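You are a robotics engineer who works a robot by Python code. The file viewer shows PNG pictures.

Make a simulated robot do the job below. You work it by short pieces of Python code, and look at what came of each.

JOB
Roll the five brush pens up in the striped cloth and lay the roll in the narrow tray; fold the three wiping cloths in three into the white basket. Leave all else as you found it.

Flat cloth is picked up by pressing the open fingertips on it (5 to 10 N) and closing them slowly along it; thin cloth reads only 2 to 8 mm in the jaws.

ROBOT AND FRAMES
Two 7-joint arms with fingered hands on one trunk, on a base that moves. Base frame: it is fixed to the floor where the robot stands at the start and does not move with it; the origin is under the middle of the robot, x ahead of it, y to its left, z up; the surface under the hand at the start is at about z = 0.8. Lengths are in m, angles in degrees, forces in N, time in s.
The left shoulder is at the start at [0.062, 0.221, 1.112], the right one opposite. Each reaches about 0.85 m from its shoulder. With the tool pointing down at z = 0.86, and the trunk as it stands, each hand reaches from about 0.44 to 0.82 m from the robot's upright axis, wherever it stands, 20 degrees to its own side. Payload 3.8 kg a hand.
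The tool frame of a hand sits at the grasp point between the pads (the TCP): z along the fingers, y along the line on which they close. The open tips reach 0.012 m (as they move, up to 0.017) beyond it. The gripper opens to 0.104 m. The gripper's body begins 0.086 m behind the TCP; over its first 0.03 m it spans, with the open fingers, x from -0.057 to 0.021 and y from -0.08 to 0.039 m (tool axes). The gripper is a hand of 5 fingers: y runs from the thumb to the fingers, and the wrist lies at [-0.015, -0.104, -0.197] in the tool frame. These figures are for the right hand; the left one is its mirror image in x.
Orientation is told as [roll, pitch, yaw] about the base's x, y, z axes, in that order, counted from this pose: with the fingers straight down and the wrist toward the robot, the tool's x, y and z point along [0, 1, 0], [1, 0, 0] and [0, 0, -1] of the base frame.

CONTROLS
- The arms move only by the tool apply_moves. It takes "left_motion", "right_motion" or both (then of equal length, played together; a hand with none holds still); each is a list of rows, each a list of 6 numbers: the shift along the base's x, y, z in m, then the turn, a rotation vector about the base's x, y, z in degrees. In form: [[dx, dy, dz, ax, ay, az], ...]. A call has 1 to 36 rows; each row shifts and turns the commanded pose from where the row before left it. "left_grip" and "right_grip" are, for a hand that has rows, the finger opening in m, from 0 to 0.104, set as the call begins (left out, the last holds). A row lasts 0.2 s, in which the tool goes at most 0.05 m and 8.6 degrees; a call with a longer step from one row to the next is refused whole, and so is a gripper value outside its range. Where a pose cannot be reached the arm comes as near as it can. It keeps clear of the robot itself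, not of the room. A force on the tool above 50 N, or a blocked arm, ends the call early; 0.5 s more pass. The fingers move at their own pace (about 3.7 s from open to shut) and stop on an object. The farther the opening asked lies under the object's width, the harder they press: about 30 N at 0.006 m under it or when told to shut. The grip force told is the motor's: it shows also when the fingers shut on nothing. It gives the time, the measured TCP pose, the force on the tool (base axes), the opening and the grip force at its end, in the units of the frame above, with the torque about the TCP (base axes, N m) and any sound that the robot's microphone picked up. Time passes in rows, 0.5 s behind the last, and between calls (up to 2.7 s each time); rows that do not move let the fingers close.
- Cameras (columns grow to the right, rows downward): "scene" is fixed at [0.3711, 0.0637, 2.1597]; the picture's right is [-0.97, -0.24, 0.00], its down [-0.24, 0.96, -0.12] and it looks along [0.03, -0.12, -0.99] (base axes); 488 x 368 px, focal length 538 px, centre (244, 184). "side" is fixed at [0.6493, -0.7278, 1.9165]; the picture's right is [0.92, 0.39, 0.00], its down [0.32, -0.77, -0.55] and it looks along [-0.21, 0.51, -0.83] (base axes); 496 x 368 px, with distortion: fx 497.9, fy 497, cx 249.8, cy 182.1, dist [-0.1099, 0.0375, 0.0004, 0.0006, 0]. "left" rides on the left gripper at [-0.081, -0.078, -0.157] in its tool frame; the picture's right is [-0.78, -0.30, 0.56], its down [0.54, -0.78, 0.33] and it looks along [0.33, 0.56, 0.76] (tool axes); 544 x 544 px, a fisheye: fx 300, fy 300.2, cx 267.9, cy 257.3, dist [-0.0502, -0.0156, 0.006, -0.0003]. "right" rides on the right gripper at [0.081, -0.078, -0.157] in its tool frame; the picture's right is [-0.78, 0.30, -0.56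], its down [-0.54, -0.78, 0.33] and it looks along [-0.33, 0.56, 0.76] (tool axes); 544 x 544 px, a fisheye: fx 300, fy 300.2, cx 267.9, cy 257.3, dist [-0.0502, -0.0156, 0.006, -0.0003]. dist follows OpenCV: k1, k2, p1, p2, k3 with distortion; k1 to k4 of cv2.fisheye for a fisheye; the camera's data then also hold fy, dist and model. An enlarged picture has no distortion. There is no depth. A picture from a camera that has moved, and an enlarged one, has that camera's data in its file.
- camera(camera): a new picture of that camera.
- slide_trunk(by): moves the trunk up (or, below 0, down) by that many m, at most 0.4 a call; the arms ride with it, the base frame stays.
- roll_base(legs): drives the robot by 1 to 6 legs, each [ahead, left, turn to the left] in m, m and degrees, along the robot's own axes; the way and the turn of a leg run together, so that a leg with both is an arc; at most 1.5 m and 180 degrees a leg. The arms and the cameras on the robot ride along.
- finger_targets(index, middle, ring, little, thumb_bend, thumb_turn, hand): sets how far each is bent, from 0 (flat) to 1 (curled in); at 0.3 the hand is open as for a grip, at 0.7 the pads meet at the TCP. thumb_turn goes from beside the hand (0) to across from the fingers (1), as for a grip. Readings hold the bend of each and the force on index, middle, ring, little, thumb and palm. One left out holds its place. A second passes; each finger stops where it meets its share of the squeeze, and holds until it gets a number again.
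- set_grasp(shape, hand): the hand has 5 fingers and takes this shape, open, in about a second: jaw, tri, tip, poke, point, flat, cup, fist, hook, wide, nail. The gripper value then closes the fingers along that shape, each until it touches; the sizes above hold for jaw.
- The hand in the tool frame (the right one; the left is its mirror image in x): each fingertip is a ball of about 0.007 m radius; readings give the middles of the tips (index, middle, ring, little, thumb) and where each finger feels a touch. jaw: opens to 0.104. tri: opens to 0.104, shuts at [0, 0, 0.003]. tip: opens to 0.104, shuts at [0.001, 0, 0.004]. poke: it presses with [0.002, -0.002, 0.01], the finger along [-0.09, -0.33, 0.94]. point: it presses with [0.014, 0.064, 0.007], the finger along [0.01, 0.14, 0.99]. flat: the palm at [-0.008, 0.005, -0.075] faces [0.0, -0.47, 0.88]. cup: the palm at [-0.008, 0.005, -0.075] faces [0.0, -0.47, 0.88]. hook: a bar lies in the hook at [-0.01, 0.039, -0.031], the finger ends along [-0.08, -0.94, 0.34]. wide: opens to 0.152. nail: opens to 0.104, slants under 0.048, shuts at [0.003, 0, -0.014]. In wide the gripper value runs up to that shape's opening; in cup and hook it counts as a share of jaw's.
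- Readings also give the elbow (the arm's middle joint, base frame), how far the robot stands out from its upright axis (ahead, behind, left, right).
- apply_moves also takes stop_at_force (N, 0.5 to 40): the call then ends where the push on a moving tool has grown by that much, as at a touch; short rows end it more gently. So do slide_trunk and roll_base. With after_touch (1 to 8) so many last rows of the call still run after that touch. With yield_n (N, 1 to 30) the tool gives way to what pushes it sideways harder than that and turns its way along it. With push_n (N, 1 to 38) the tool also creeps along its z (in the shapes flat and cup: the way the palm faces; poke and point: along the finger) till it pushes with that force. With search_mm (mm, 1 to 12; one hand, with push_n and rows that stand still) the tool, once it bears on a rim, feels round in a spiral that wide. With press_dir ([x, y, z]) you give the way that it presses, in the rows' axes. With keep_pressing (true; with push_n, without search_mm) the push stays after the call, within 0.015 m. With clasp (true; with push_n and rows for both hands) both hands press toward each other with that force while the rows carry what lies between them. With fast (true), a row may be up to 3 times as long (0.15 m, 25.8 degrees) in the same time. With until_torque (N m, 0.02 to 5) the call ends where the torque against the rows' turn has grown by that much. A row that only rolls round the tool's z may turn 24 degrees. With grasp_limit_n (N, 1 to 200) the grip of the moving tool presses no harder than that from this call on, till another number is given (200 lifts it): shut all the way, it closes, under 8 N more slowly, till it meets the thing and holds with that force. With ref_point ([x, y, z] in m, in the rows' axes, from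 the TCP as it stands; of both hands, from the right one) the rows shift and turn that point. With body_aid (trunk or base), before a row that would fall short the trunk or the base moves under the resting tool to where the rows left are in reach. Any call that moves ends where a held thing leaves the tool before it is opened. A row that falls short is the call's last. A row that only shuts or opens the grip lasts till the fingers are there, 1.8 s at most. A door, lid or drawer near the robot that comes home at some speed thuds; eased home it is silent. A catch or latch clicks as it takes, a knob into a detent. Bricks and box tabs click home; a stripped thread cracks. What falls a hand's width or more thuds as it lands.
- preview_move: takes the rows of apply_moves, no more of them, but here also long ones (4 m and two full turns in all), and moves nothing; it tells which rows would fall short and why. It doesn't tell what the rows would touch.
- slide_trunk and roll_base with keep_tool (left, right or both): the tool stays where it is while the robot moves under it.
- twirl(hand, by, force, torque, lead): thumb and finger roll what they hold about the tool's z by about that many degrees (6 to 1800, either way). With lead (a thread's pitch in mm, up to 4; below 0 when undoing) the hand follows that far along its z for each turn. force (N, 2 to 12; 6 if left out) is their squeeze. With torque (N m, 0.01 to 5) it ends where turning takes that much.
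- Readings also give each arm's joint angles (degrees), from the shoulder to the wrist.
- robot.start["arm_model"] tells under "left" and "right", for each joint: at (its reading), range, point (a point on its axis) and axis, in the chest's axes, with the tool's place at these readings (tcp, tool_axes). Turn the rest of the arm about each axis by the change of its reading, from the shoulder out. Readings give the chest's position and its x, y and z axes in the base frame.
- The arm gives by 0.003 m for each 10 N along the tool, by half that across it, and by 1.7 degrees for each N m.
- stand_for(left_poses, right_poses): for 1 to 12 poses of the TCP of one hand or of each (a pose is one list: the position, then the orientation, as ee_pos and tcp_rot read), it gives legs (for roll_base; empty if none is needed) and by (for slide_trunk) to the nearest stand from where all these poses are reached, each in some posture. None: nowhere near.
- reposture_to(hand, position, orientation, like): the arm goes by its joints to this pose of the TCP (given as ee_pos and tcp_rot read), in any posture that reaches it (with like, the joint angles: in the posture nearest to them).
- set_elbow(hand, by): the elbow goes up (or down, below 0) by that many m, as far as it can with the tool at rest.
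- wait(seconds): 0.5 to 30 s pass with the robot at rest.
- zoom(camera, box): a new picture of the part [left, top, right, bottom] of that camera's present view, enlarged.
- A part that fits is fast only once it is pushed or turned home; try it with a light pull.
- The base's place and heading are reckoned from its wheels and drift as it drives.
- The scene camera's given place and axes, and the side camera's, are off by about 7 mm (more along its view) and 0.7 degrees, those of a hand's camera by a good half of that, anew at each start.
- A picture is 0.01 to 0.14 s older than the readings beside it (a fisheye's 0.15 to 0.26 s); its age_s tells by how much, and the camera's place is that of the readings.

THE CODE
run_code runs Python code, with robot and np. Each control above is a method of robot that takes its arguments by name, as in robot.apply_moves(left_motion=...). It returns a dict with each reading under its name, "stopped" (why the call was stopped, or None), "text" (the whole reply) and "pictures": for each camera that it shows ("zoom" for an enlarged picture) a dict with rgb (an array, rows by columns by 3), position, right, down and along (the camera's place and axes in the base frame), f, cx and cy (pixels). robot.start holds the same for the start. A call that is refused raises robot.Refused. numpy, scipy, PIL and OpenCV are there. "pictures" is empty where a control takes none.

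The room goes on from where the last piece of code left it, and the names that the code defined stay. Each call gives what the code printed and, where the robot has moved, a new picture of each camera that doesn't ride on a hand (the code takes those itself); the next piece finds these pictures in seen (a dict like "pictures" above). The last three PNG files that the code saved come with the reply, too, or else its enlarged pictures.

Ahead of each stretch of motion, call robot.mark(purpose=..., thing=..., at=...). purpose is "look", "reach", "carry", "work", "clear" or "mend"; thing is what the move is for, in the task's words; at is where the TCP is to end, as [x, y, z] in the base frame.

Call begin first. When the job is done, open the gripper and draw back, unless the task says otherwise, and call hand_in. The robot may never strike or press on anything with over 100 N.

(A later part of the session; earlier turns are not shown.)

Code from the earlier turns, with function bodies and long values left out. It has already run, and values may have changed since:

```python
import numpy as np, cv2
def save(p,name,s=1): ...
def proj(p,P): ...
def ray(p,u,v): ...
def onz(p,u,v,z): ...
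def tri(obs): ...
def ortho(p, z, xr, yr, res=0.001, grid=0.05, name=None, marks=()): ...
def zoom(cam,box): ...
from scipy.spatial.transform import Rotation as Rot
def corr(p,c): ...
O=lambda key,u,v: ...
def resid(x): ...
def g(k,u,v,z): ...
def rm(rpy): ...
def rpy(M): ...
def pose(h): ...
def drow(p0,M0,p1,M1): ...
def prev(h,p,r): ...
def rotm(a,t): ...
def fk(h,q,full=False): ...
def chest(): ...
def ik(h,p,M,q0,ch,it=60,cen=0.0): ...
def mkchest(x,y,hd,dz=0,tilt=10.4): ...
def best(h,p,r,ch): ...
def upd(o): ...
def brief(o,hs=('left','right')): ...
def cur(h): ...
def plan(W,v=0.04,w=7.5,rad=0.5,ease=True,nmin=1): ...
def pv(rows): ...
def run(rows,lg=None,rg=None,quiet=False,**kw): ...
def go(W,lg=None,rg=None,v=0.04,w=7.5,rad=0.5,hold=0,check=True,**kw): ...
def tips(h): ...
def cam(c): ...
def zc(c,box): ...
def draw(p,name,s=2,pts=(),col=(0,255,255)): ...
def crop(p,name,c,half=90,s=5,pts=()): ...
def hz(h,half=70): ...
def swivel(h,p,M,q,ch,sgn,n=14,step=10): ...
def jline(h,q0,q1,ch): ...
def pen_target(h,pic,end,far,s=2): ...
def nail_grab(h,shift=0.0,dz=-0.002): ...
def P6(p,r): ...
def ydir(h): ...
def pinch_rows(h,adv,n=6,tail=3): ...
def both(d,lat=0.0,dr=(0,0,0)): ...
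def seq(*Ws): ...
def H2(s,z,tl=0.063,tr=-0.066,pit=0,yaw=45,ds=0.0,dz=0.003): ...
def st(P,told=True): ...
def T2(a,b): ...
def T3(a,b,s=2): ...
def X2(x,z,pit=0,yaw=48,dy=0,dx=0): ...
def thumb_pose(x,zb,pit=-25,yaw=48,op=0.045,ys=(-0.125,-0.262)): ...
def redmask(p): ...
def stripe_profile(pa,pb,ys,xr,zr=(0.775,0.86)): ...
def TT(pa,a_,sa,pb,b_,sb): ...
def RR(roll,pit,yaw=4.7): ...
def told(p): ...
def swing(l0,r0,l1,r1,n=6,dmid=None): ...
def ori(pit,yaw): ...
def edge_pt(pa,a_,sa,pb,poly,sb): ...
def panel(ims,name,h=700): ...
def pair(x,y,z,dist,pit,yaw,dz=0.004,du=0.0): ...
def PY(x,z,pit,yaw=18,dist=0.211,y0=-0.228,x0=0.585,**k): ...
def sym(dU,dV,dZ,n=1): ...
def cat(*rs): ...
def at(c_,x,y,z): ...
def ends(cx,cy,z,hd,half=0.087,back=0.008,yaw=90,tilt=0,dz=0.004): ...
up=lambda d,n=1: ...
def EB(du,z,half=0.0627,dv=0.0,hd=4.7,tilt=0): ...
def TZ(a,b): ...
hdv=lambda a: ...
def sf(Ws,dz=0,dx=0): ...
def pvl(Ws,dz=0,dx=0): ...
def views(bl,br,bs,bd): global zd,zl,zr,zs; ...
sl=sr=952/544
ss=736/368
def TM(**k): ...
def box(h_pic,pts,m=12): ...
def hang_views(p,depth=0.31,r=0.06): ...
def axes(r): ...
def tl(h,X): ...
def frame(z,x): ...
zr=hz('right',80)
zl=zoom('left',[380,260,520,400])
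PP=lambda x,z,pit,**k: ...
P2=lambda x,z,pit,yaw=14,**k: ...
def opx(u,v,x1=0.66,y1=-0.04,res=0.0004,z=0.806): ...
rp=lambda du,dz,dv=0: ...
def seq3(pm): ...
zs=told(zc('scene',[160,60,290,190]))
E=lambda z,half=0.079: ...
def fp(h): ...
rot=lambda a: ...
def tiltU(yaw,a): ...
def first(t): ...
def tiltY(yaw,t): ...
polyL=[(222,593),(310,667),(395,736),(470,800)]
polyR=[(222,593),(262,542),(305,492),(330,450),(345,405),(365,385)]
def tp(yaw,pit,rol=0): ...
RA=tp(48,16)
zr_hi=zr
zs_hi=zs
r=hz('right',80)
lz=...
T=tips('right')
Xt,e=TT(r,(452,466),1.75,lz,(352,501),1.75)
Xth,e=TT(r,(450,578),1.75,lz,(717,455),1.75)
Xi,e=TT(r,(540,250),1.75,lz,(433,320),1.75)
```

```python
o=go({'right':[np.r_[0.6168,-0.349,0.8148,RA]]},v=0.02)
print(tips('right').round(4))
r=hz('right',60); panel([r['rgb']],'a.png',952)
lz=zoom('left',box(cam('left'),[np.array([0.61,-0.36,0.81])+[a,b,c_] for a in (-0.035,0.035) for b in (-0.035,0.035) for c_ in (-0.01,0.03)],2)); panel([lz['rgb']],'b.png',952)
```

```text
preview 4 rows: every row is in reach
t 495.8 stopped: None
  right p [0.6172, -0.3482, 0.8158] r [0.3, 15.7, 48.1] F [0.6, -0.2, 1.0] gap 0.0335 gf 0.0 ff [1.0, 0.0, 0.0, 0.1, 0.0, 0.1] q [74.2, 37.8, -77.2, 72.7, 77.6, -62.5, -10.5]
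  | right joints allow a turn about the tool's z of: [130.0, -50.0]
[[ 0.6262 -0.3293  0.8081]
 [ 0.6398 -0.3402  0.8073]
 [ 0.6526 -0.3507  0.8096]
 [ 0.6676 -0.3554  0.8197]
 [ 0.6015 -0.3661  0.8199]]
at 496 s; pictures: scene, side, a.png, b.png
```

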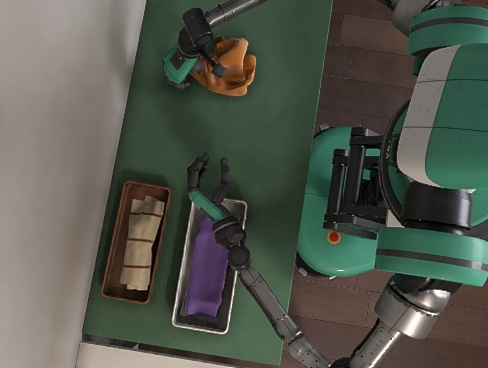

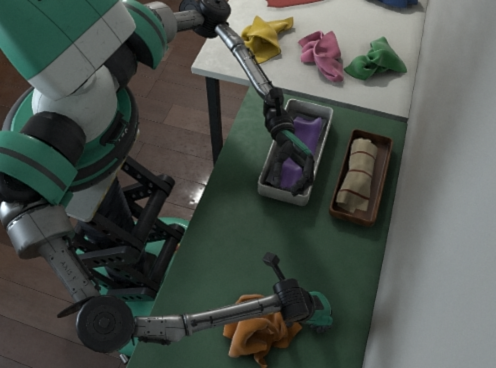

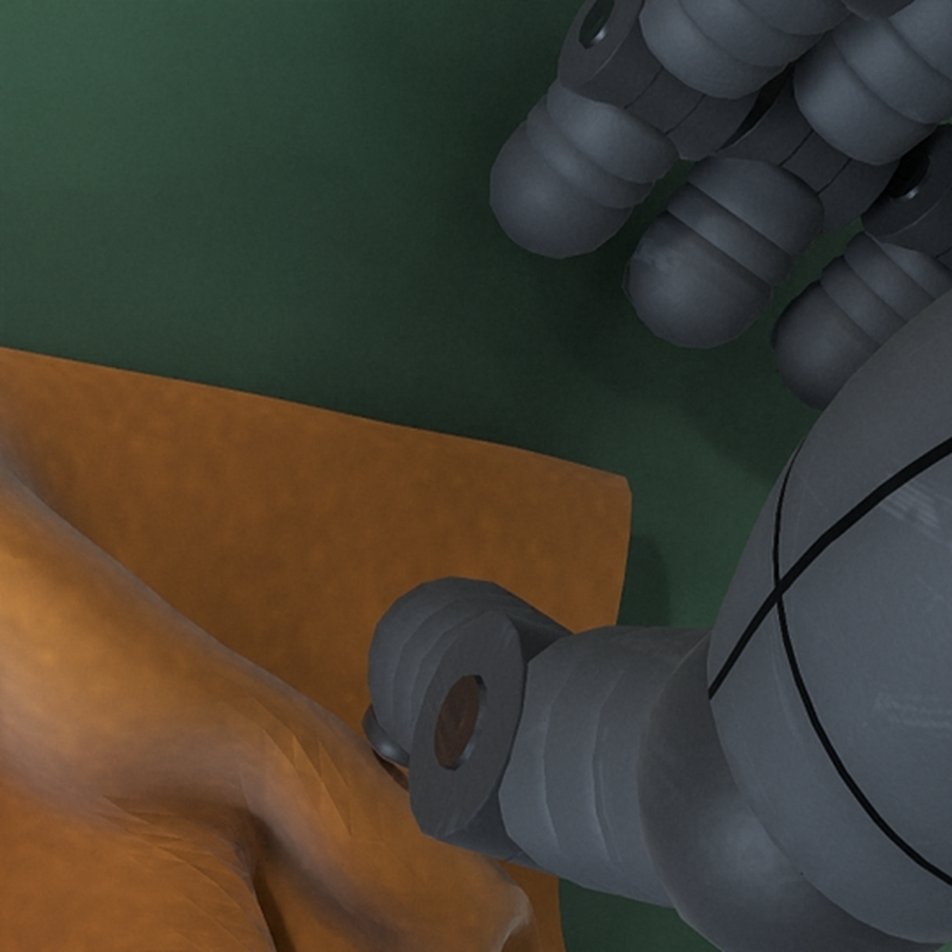

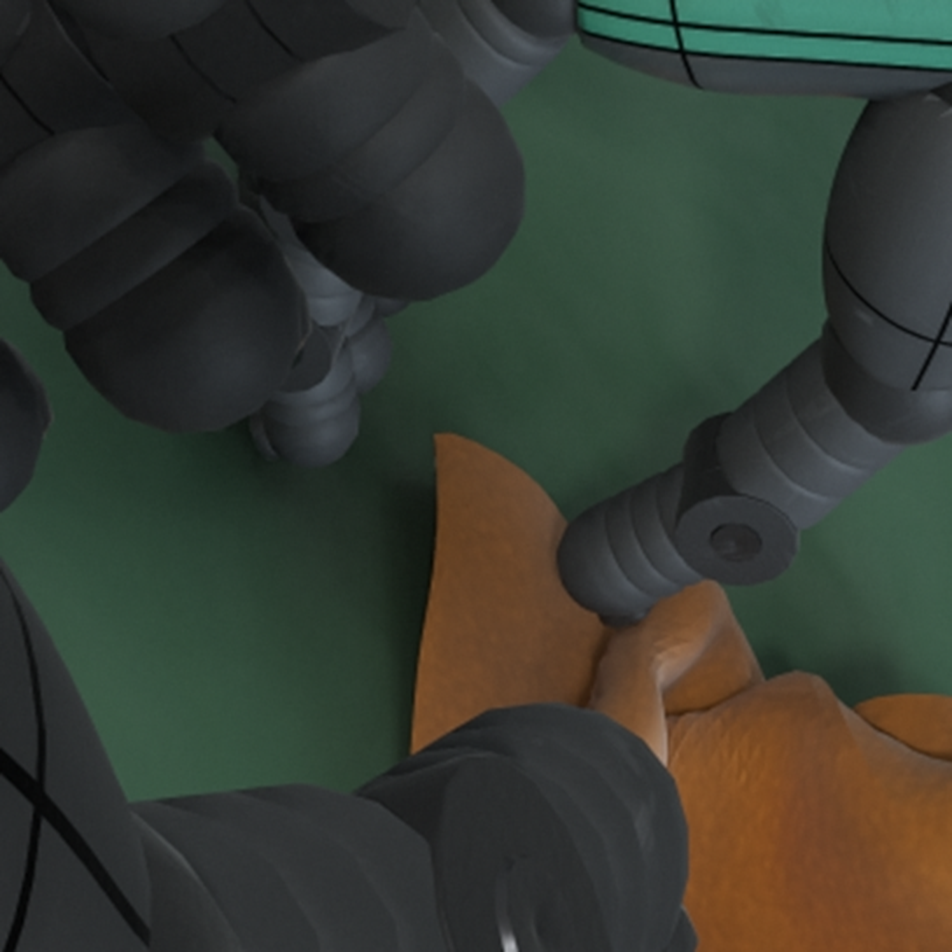

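```python
T=tips('right')
Xt,e=TT(r,(628,480),1.75,lz,(437,434),1.75); print('tip',Xt.round(4),e)
Xi,e=TT(r,(558,190),1.75,lz,(318,425),1.75); print('index',Xi.round(4),e,(T[0]-Xi).round(4))
Xth,e=TT(r,(435,643),1.75,lz,(607,560),1.75); print('thumb',Xth.round(4),e,(T[4]-Xth).round(4))
print('tip - index',(Xt-Xi).round(4))
print('r+r',TT(r,(628,480),1.75,zr_hi,(1448-952,73),1.75))
```

```text
tip [ 0.6185 -0.352   0.8219] 0.0026
index [ 0.6166 -0.3269  0.8226] 0.003 [ 0.0097 -0.0024 -0.0145]
thumb [ 0.5915 -0.3564  0.8379] 0.0033 [ 0.01   -0.0097 -0.018 ]
tip - index [ 0.0019 -0.0251 -0.0007]
r+r (array([ 0.6388, -0.3579,  0.7898]), 0.0008)
at 496 s; pictures: none, as the robot has not moved
```

```python
o=run({'right':pinch_rows('right',-0.010,4,1)},rg=0.014,push_n=2.5,press_dir=[0,0,-1])
print(tips('right').round(4))
r=hz('right',60); panel([r['rgb']],'a.png',952)
lz=zoom('left',box(cam('left'),[np.array([0.61,-0.36,0.81])+[a,b,c_] for a in (-0.035,0.035) for b in (-0.035,0.035) for c_ in (-0.01,0.03)],2)); panel([lz['rgb']],'b.png',952)
```

```text
t 497.3 stopped: None
  right p [0.6104, -0.3562, 0.8137] r [0.2, 15.8, 48.1] F [0.5, -0.4, -0.3] gap 0.0129 gf 6.4 ff [0.0, 0.0, 0.1, 0.0, 0.1, 0.0] q [73.5, 39.8, -77.1, 75.1, 77.4, -62.2, -10.1]
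  | right joints allow a turn about the tool's z of: [130.0, -50.0]
[[ 0.612  -0.3465  0.8094]
 [ 0.6247 -0.3575  0.8101]
 [ 0.6367 -0.3691  0.8107]
 [ 0.6516 -0.3738  0.8226]
 [ 0.6089 -0.3559  0.8157]]
at 497 s; pictures: scene, side, a.png, b.png
```

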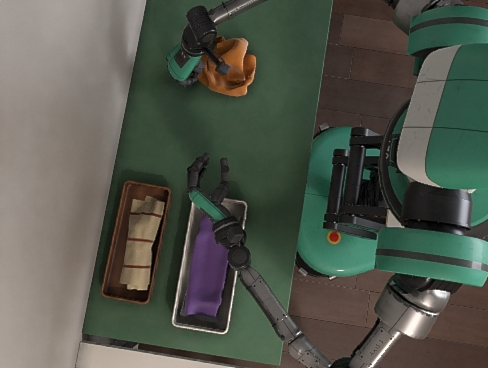

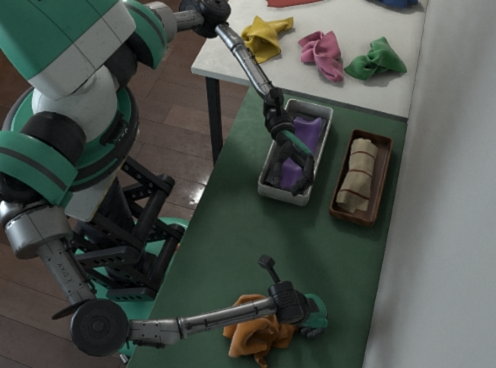

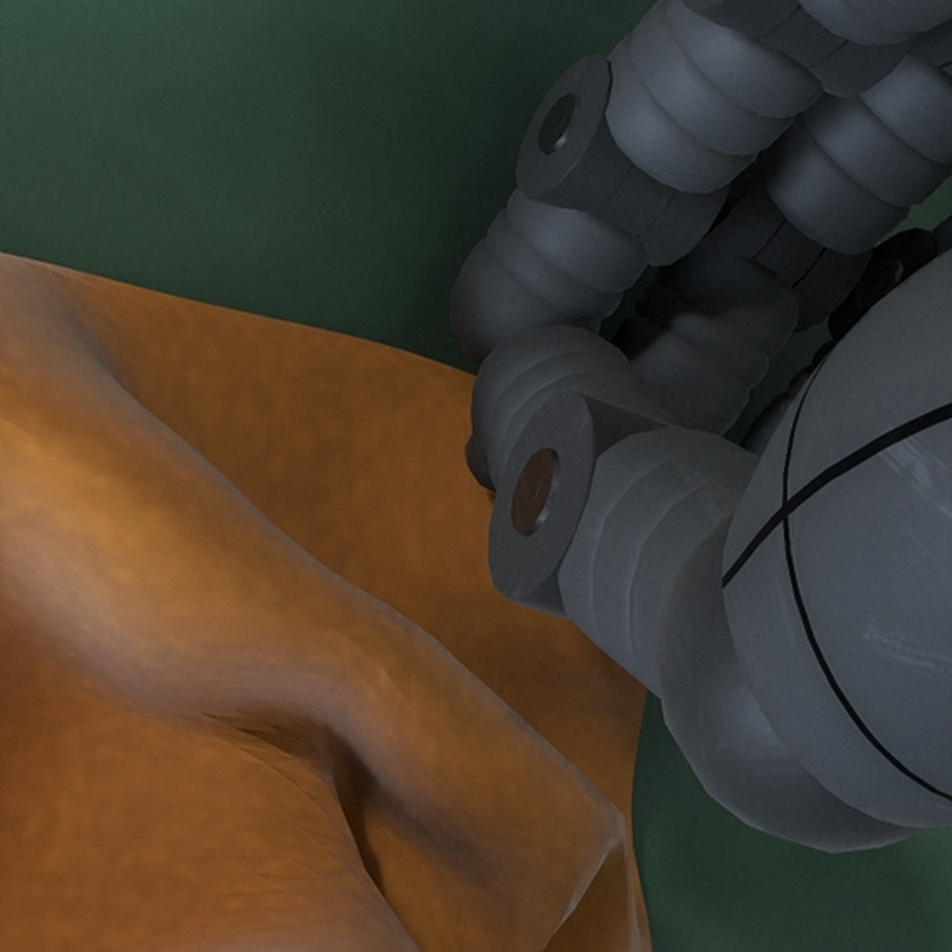

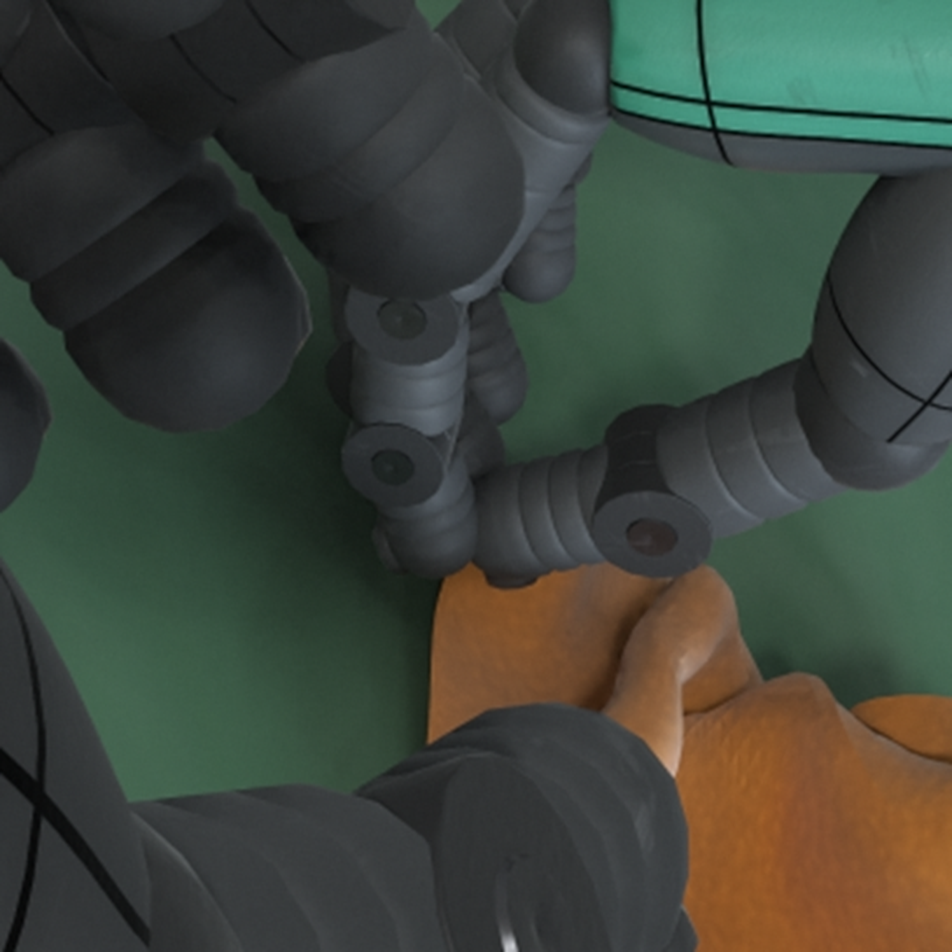

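```python
RB=tp(38,0)
robot.mark(purpose='mend',thing='orange wiping cloth',at=[0.581,-0.366,0.812])
o=go({'right':[np.r_[0.611,-0.355,0.838,tp(46,12)],np.r_[0.583,-0.365,0.848,tp(39,2)],np.r_[0.581,-0.366,0.828,RB]]},rg=0.036,v=0.018)
print(tips('right').round(4))
r=hz('right',70); panel([r['rgb']],'a.png',952)
lz=zoom('left',box(cam('left'),[np.array([0.59,-0.36,0.81])+[a,b,c_] for a in (-0.05,0.05) for b in (-0.035,0.035) for c_ in (-0.01,0.03)],2)); panel([lz['rgb']],'b.png',952)
```

```text
preview 5 rows: every row is in reach
t 498.8 stopped: None
  right p [0.5809, -0.3665, 0.8275] r [0.1, 0.1, 37.9] F [0.3, 0.3, -0.2] gap 0.0355 gf 0.1 ff [0.0, 0.1, 0.1, 0.0, 0.0, 0.0] q [65.3, 56.9, -74.1, 98.7, 65.5, -45.5, 10.5]
  | right joints allow a turn about the tool's z of: [180.0, -120.0]
[[ 0.5964 -0.3465  0.8228]
 [ 0.6079 -0.3592  0.8232]
 [ 0.6172 -0.3729  0.8279]
 [ 0.6285 -0.3843  0.8395]
 [ 0.5603 -0.3824  0.8248]]
at 499 s; pictures: scene, side, a.png, b.png
```

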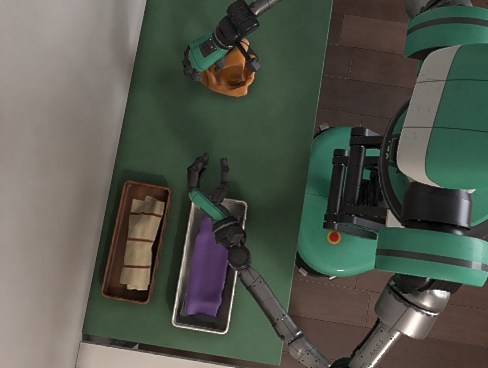

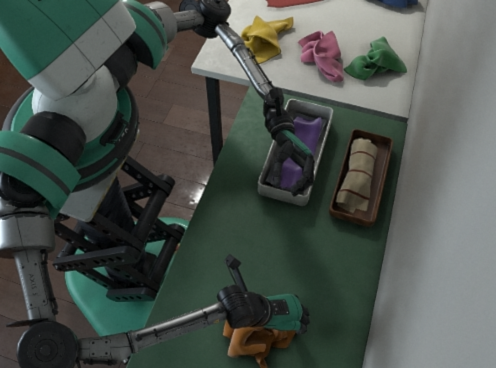

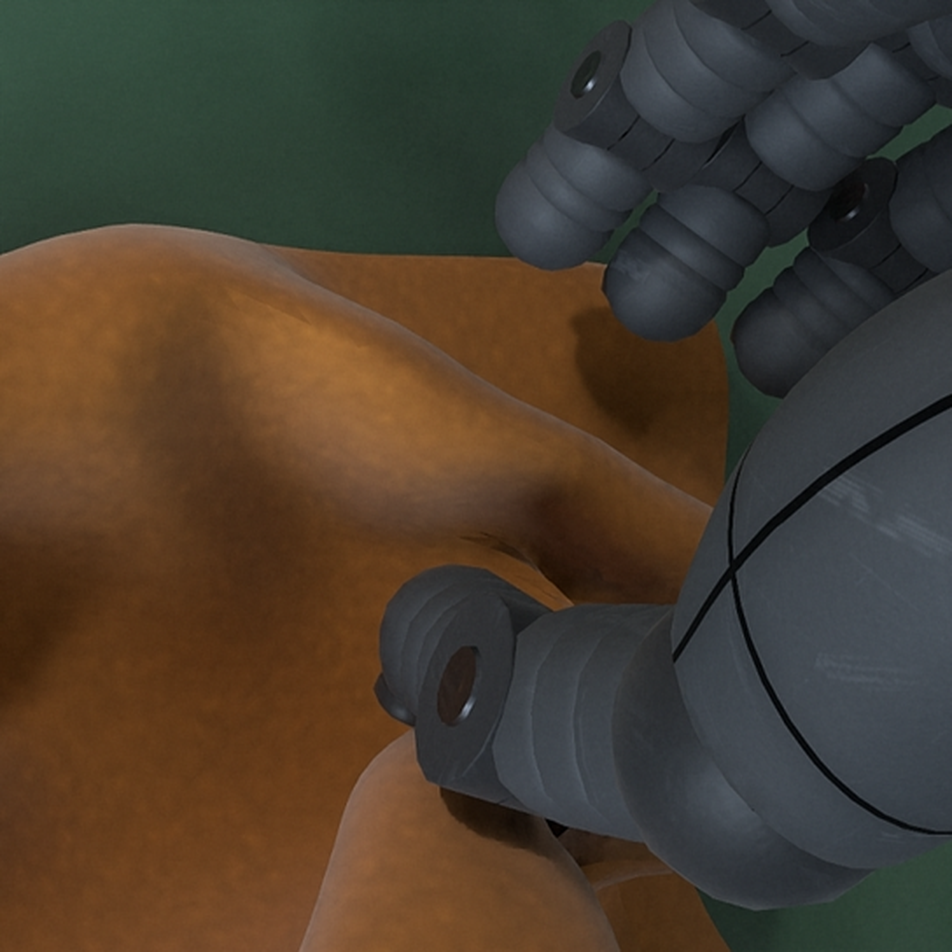

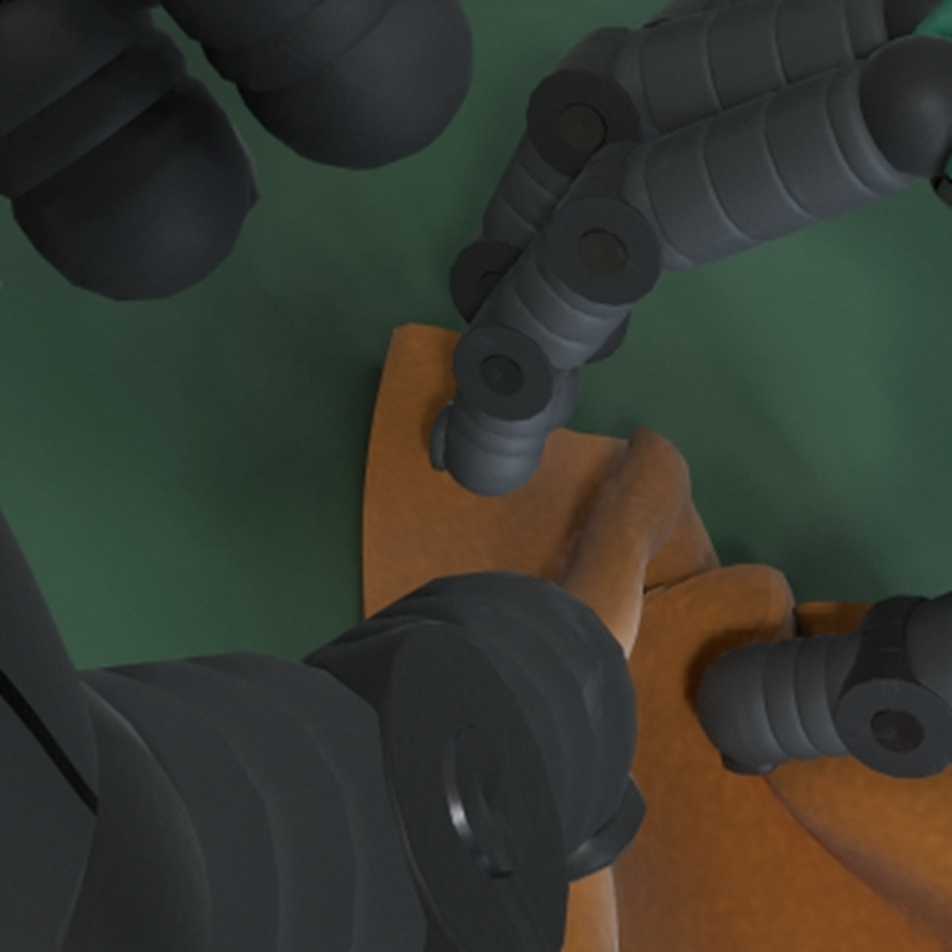

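```python
o=run({'right':[[0.002,0.002,-0.007,0,0,0],[0.001,0.001,-0.005,0,0,0],[0,0,-0.002,0,0,0],[0]*6]},push_n=5)
o=run({'right':pinch_rows('right',0.004,6,5)},rg=0.0,push_n=5,grasp_limit_n=20)
print(tips('right').round(4))
r=hz('right',70); panel([r['rgb']],'a.png',952)
lz=zoom('left',box(cam('left'),[np.array([0.59,-0.36,0.81])+[a,b,c_] for a in (-0.05,0.05) for b in (-0.035,0.035) for c_ in (-0.01,0.03)],2)); panel([lz['rgb']],'b.png',952)
```

```text
t 500.0 stopped: None
  right p [0.5839, -0.363, 0.8107] r [-0.1, -0.1, 38.0] F [0.1, -0.5, 6.7] gap 0.0359 gf 0.0 ff [0.0, 0.0, 0.1, 0.0, 0.0, 0.0] q [63.9, 55.1, -74.5, 96.2, 64.2, -43.6, 10.2]
  | right joints allow a turn about the tool's z of: [180.0, -110.0]
t 504.2 stopped: None
  right p [0.5866, -0.3606, 0.8114] r [0.0, 0.1, 38.0] F [-0.5, -1.4, 4.6] gap 0.0 gf 20.5 ff [0.0, 0.0, 0.1, 0.0, 0.0, 0.0] q [64.2, 54.4, -74.4, 95.6, 64.3, -44.1, 10.1]
  | right joints allow a turn about the tool's z of: [180.0, -110.0]
[[ 0.5868 -0.355   0.8076]
 [ 0.5966 -0.3667  0.807 ]
 [ 0.6026 -0.3831  0.8102]
 [ 0.613  -0.3927  0.8237]
 [ 0.5791 -0.368   0.8092]]
at 504 s; pictures: scene, side, a.png, b.png
```

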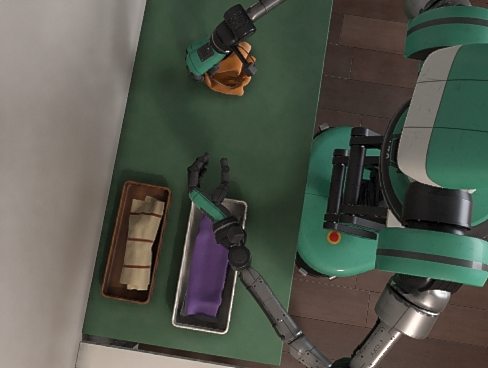

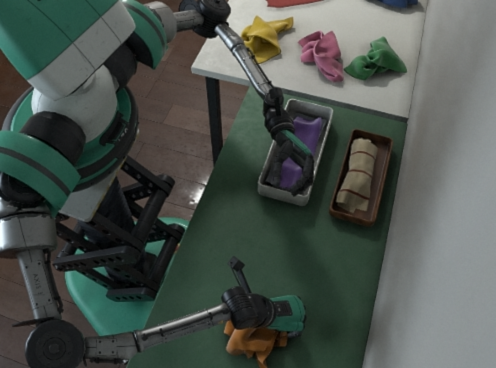

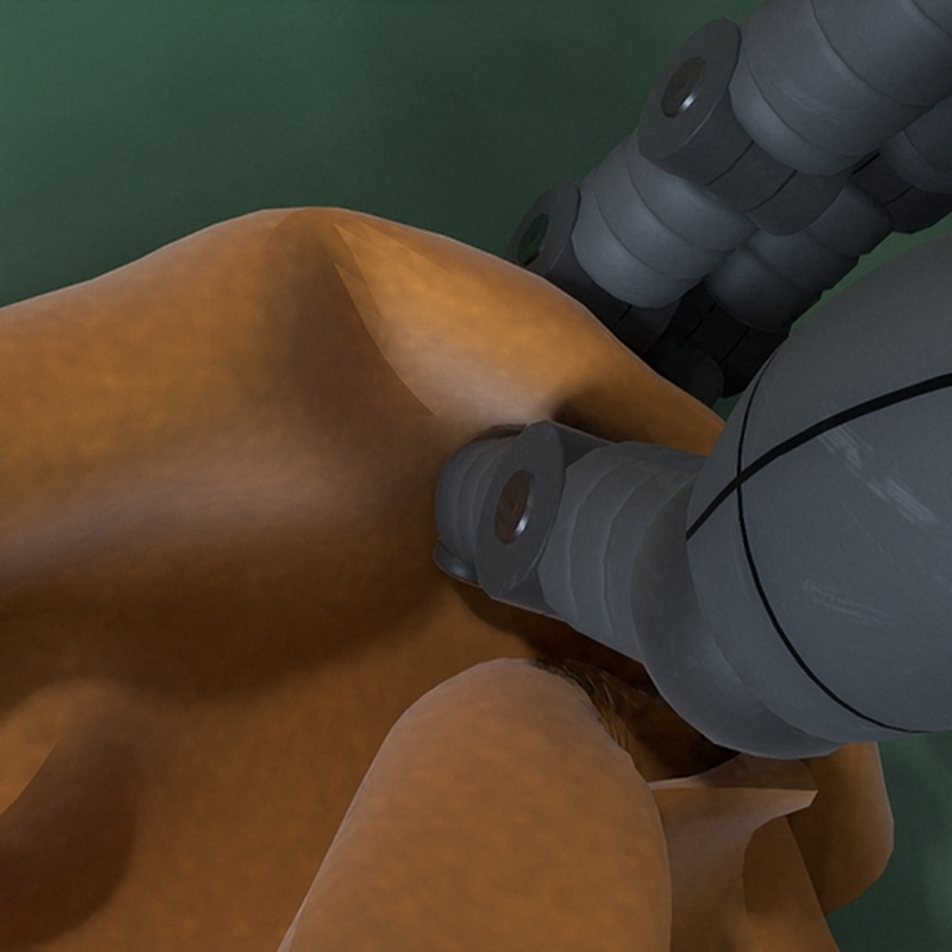

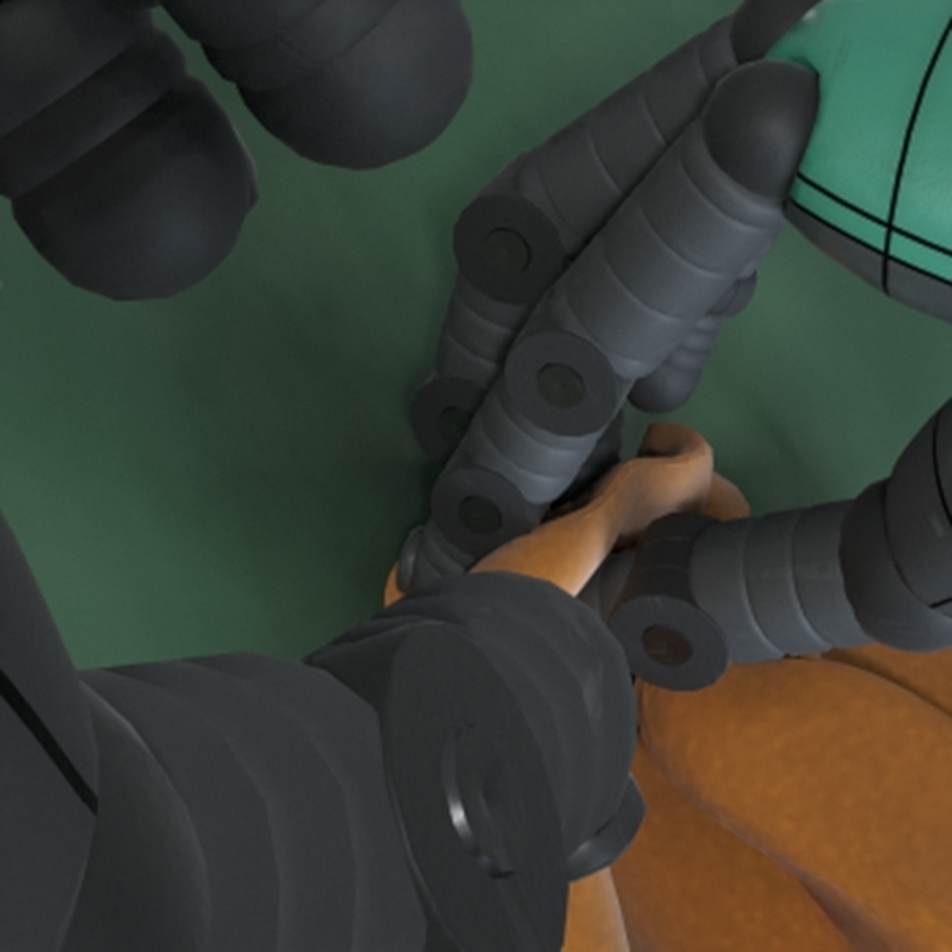

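```python
robot.mark(purpose='carry',thing='orange wiping cloth',at=[0.535,-0.35,1.14])
W={'right':[np.r_[0.578,-0.363,0.90,0,0,38],np.r_[0.55,-0.365,1.03,3,-4,35],np.r_[0.535,-0.35,1.14,8,-8,30]]}
o=go(W,v=0.03,hold=2)
hang_views(cur('right')[:3],r=0.07)
```

```text
preview 15 rows: every row is in reach
t 507.3 stopped: None
  right p [0.5347, -0.3503, 1.1375] r [8.0, -8.0, 30.0] F [0.2, 0.2, -0.7] gap 0.0 gf 20.3 ff [0.1, 0.1, 0.0, 0.1, 0.0, 0.0] q [88.4, 63.7, -55.2, 113.8, 85.7, -72.5, 26.8]
  | right joints allow a turn about the tool's z of: [170.0, -160.0]
at 508 s; pictures: scene, side, a.png, b.png
```

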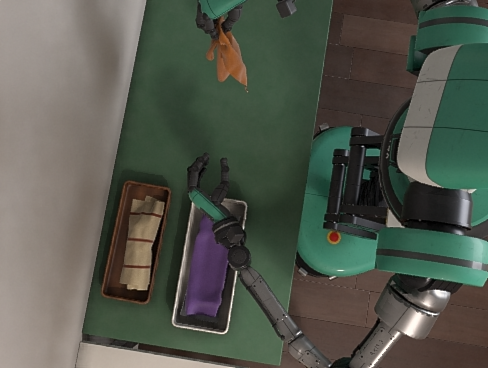

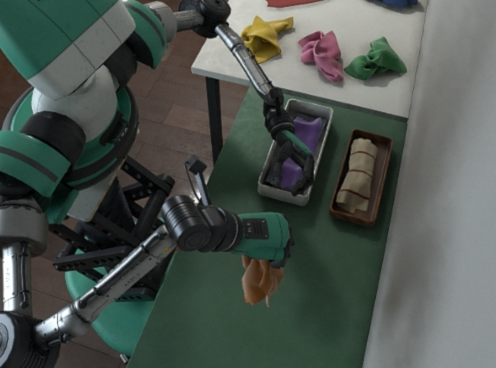

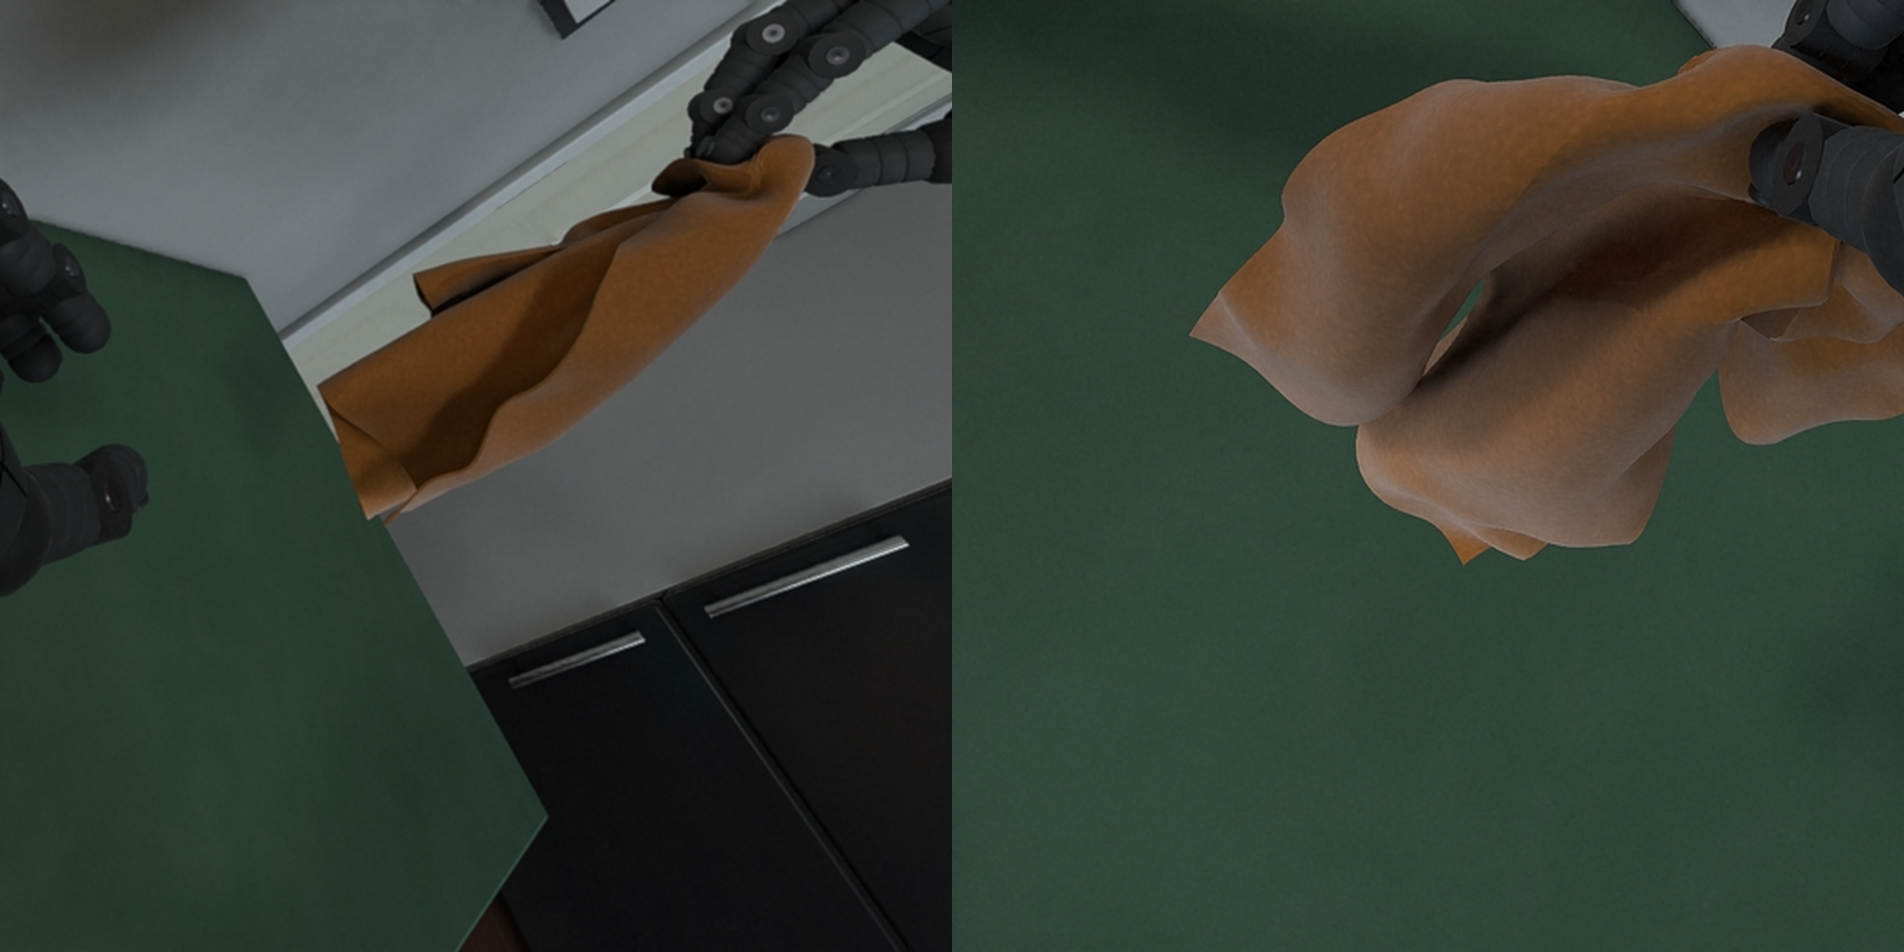

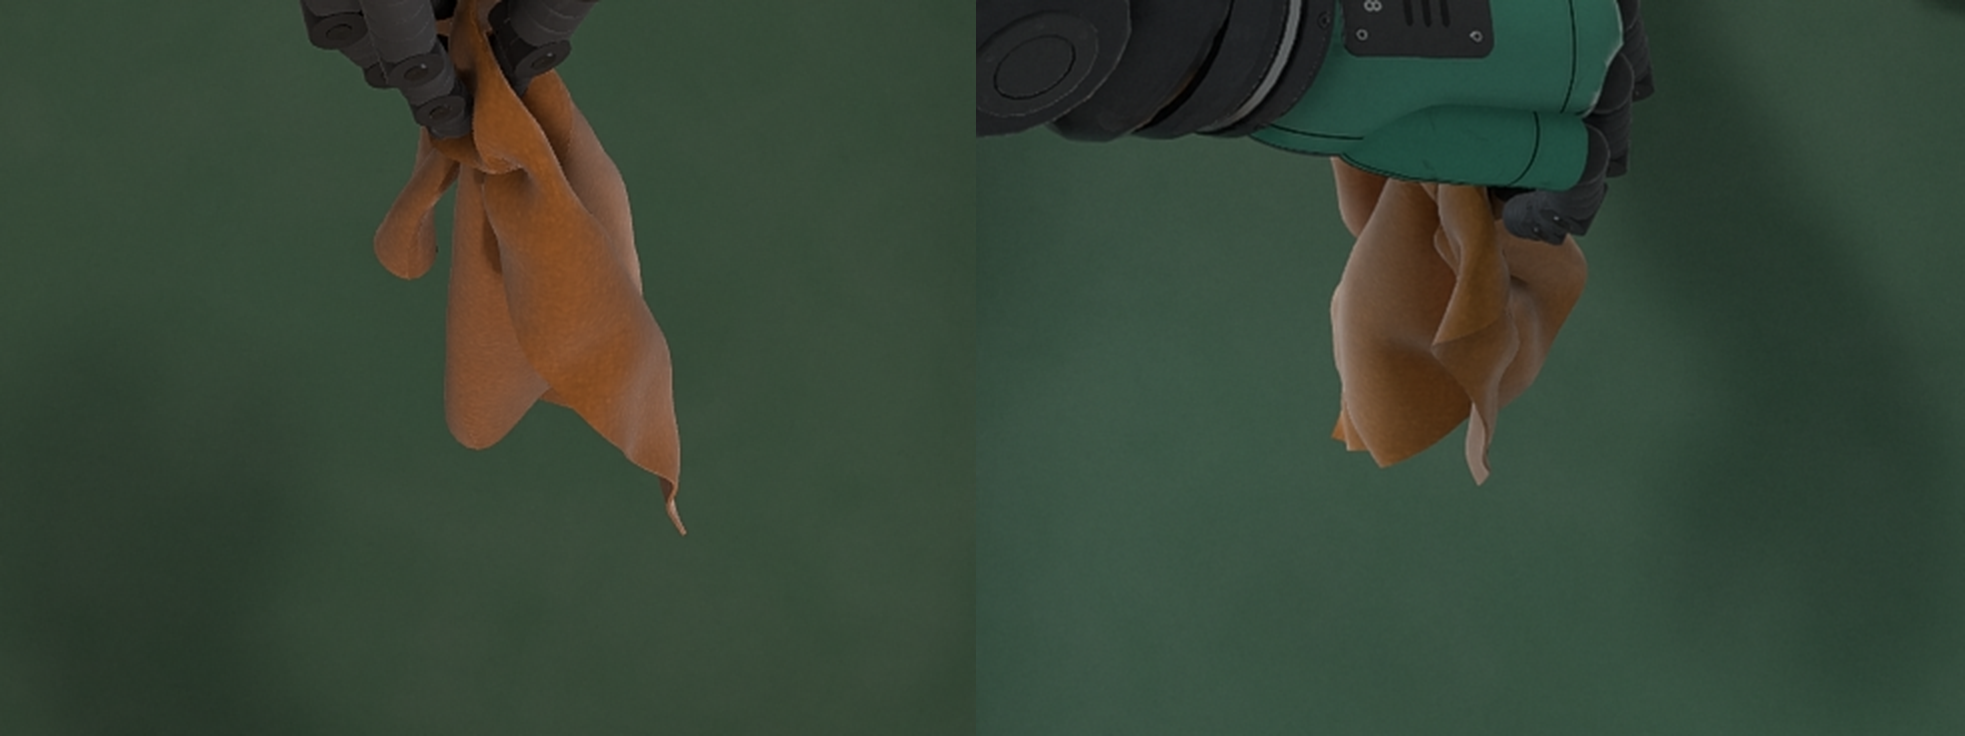

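```python
Dt,e=TM(l=(385,526),r=(1190-952,336),s=(686,534)); print(Dt,e, TM(l=(385,526),r=(1190-952,336)),TM(l=(385,526),s=(686,534)))
pts=[Dt+[a,b,c_] for a in (-0.025,0.04) for b in (-0.06,0.015) for c_ in (-0.02,0.08)]
views(box(cam('left'),pts,2),box(cam('right'),pts,2),box(cam('scene'),pts,2),box(cam('side'),pts,2))
```

```text
[ 0.4618 -0.2946  0.9692] [0.0001 0.0066 0.0067] (array([ 0.4652, -0.296 ,  0.9691]), array([0.0032, 0.0032])) (array([ 0.4583, -0.2922,  0.9703]), array([0.0031, 0.0031]))
at 510 s; pictures: a.png, b.png
```

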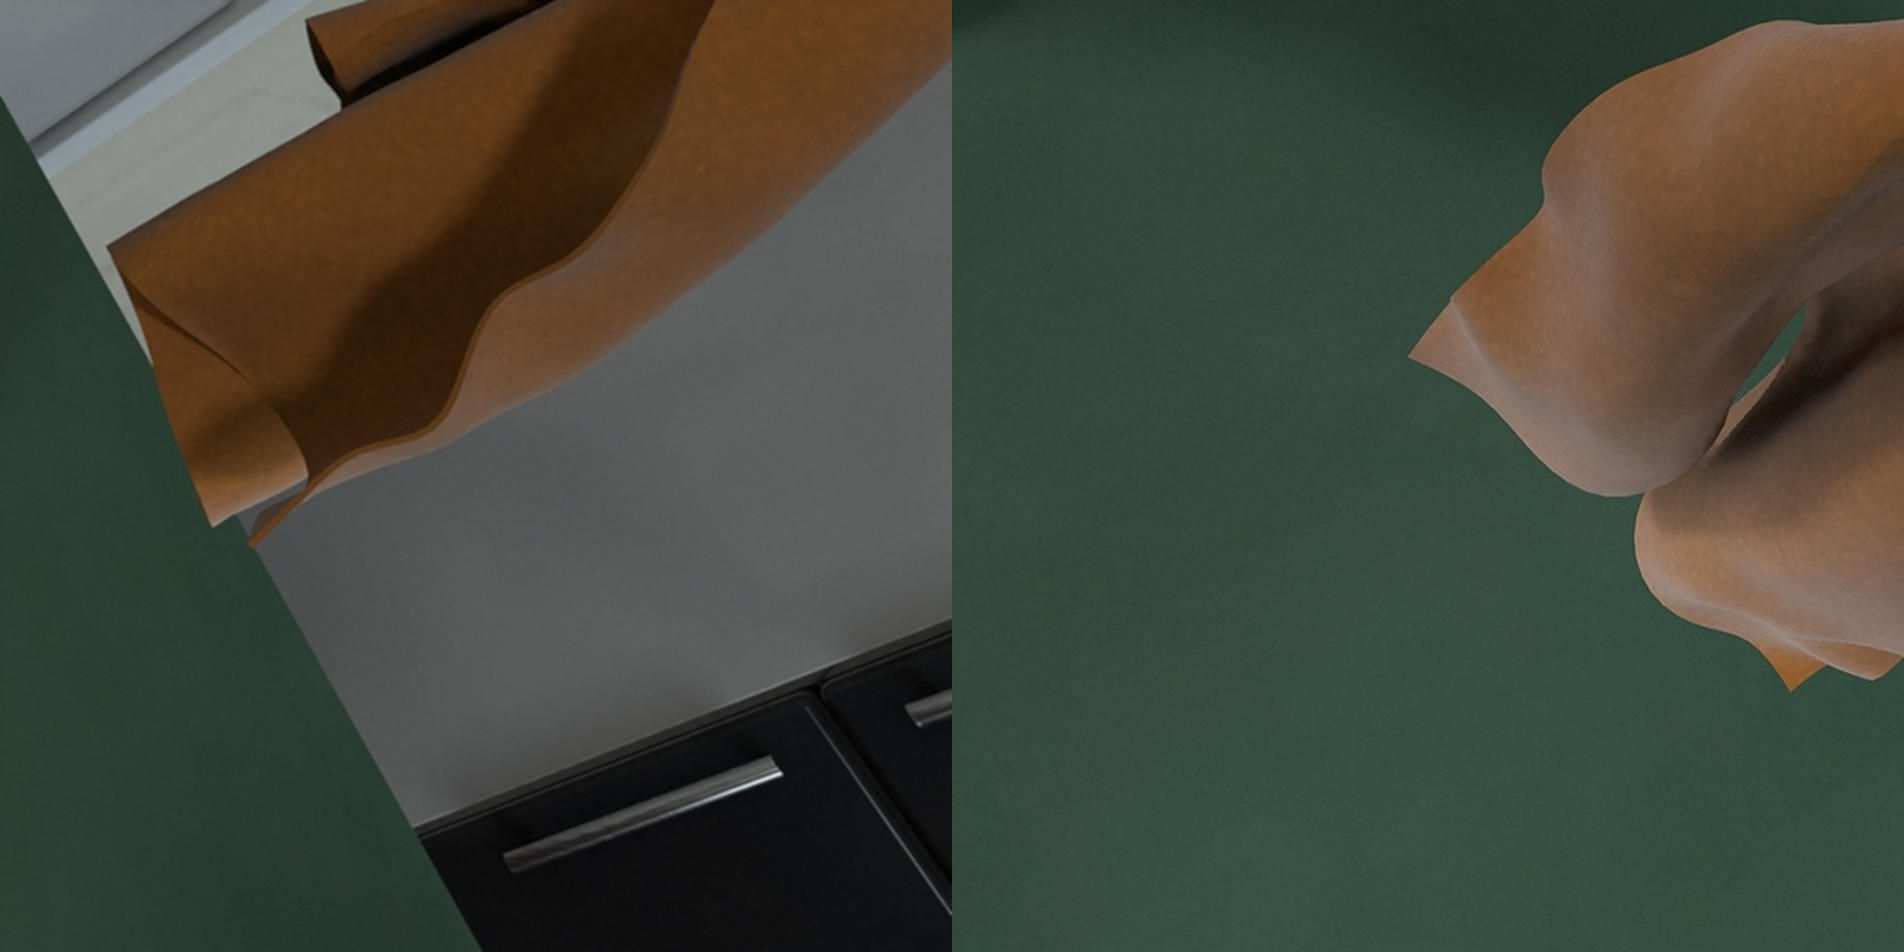

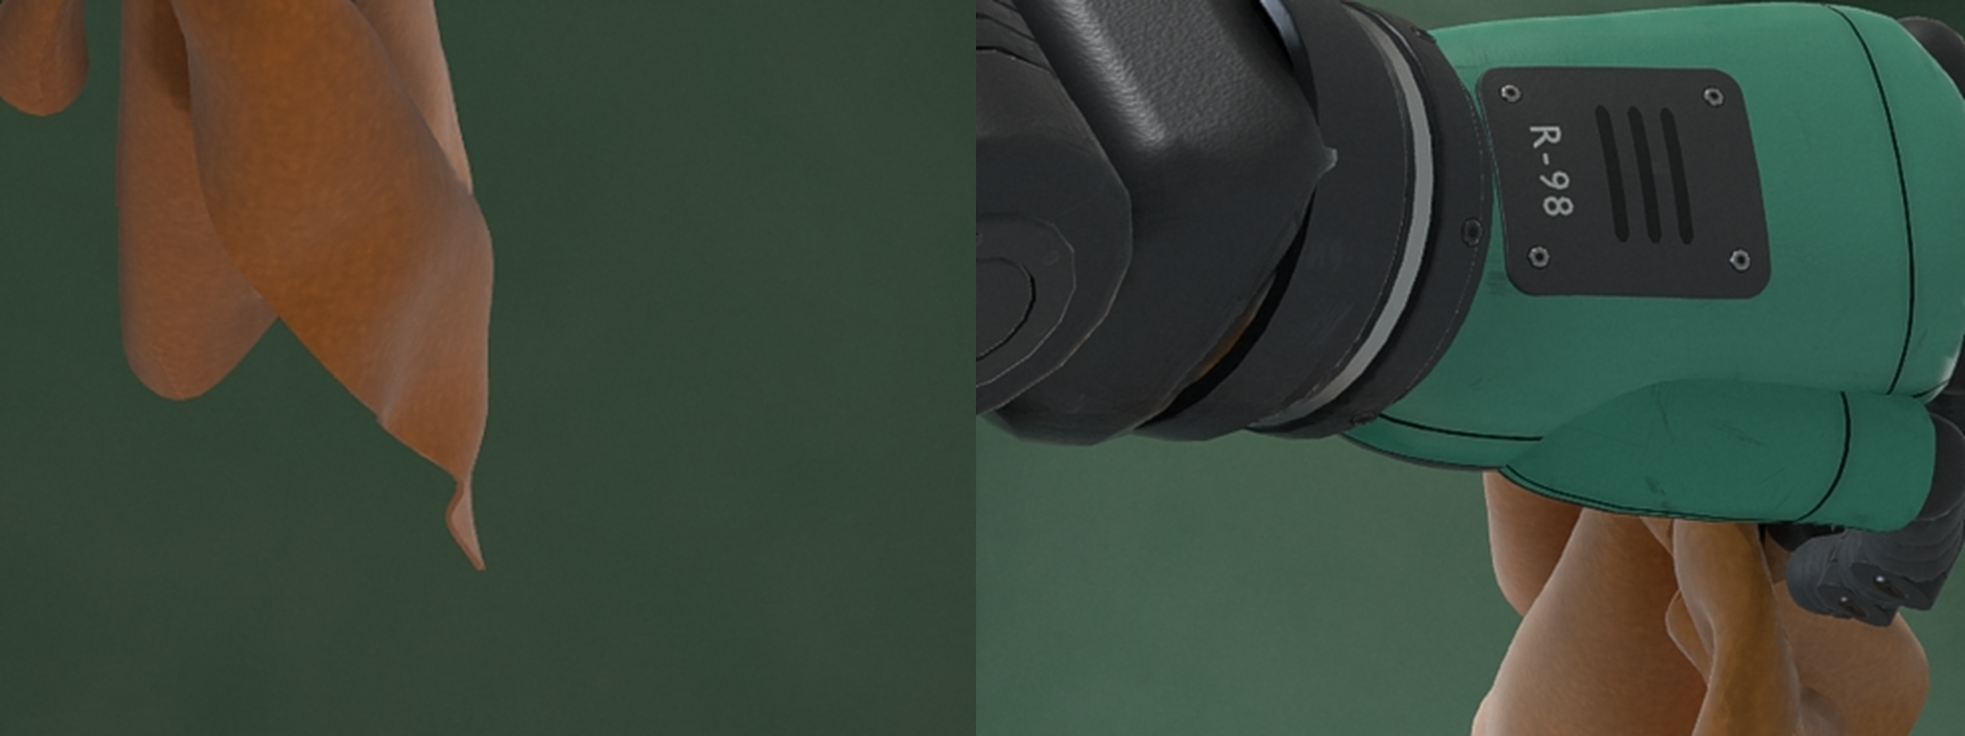

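```python
Dt,e=TM(l=(253,546),r=(1409-952,355),s=(484,570)); print('tip',Dt,e)
Dlr=TM(l=(253,546),r=(1409-952,355))[0]; Dls=TM(l=(253,546),s=(484,570))[0]; print(Dlr,Dls)
print('k1',TM(l=(345,455),r=(1451-952,298),s=(450,515)))
print('k2',TM(l=(437,425),r=(1543-952,205),s=(460,480)))
print('k3',TM(l=(495,305),r=(1590-952,105),s=(380,420)))
polyB=[(484,570),(475,520),(470,480),(480,440),(487,400),(490,330),(493,260),(475,200)]
for p in [(1445,378),(1480,400),(1515,435),(1550,470),(1620,496)]:
    X,e,q=edge_pt(zr,(p[0]-952,p[1]),sr,zs,polyB,ss); print('bottom',X.round(4),round(e,4),q.round())
print(cur('left'))
```

```text
tip [ 0.4631 -0.2904  0.9705] [0.0031 0.0059 0.0034]
[ 0.4645 -0.2922  0.9707] [ 0.4599 -0.288   0.9718]
k1 (array([ 0.4693, -0.2905,  0.9937]), array([0.0029, 0.0057, 0.003 ]))
k2 (array([ 0.4728, -0.2901,  1.0133]), array([0.0095, 0.0173, 0.0081]))
k3 (array([ 0.484 , -0.2871,  1.0345]), array([0.01  , 0.0154, 0.0064]))
bottom [ 0.464  -0.3061  1.0161] 0.0 [488. 383.]
bottom [ 0.4653 -0.3131  1.0223] 0.0 [490. 330.]
bottom [ 0.4669 -0.3206  1.0207] 0.0 [492. 289.]
bottom [ 0.469  -0.3281  1.0172] 0.0 [491. 252.]
bottom [ 0.4749 -0.3377  1.0138] 0.0009 [475. 200.]
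[  0.4893  -0.1298   0.9828 -80.3      0.       0.    ]
at 510 s; pictures: none, as the robot has not moved
```

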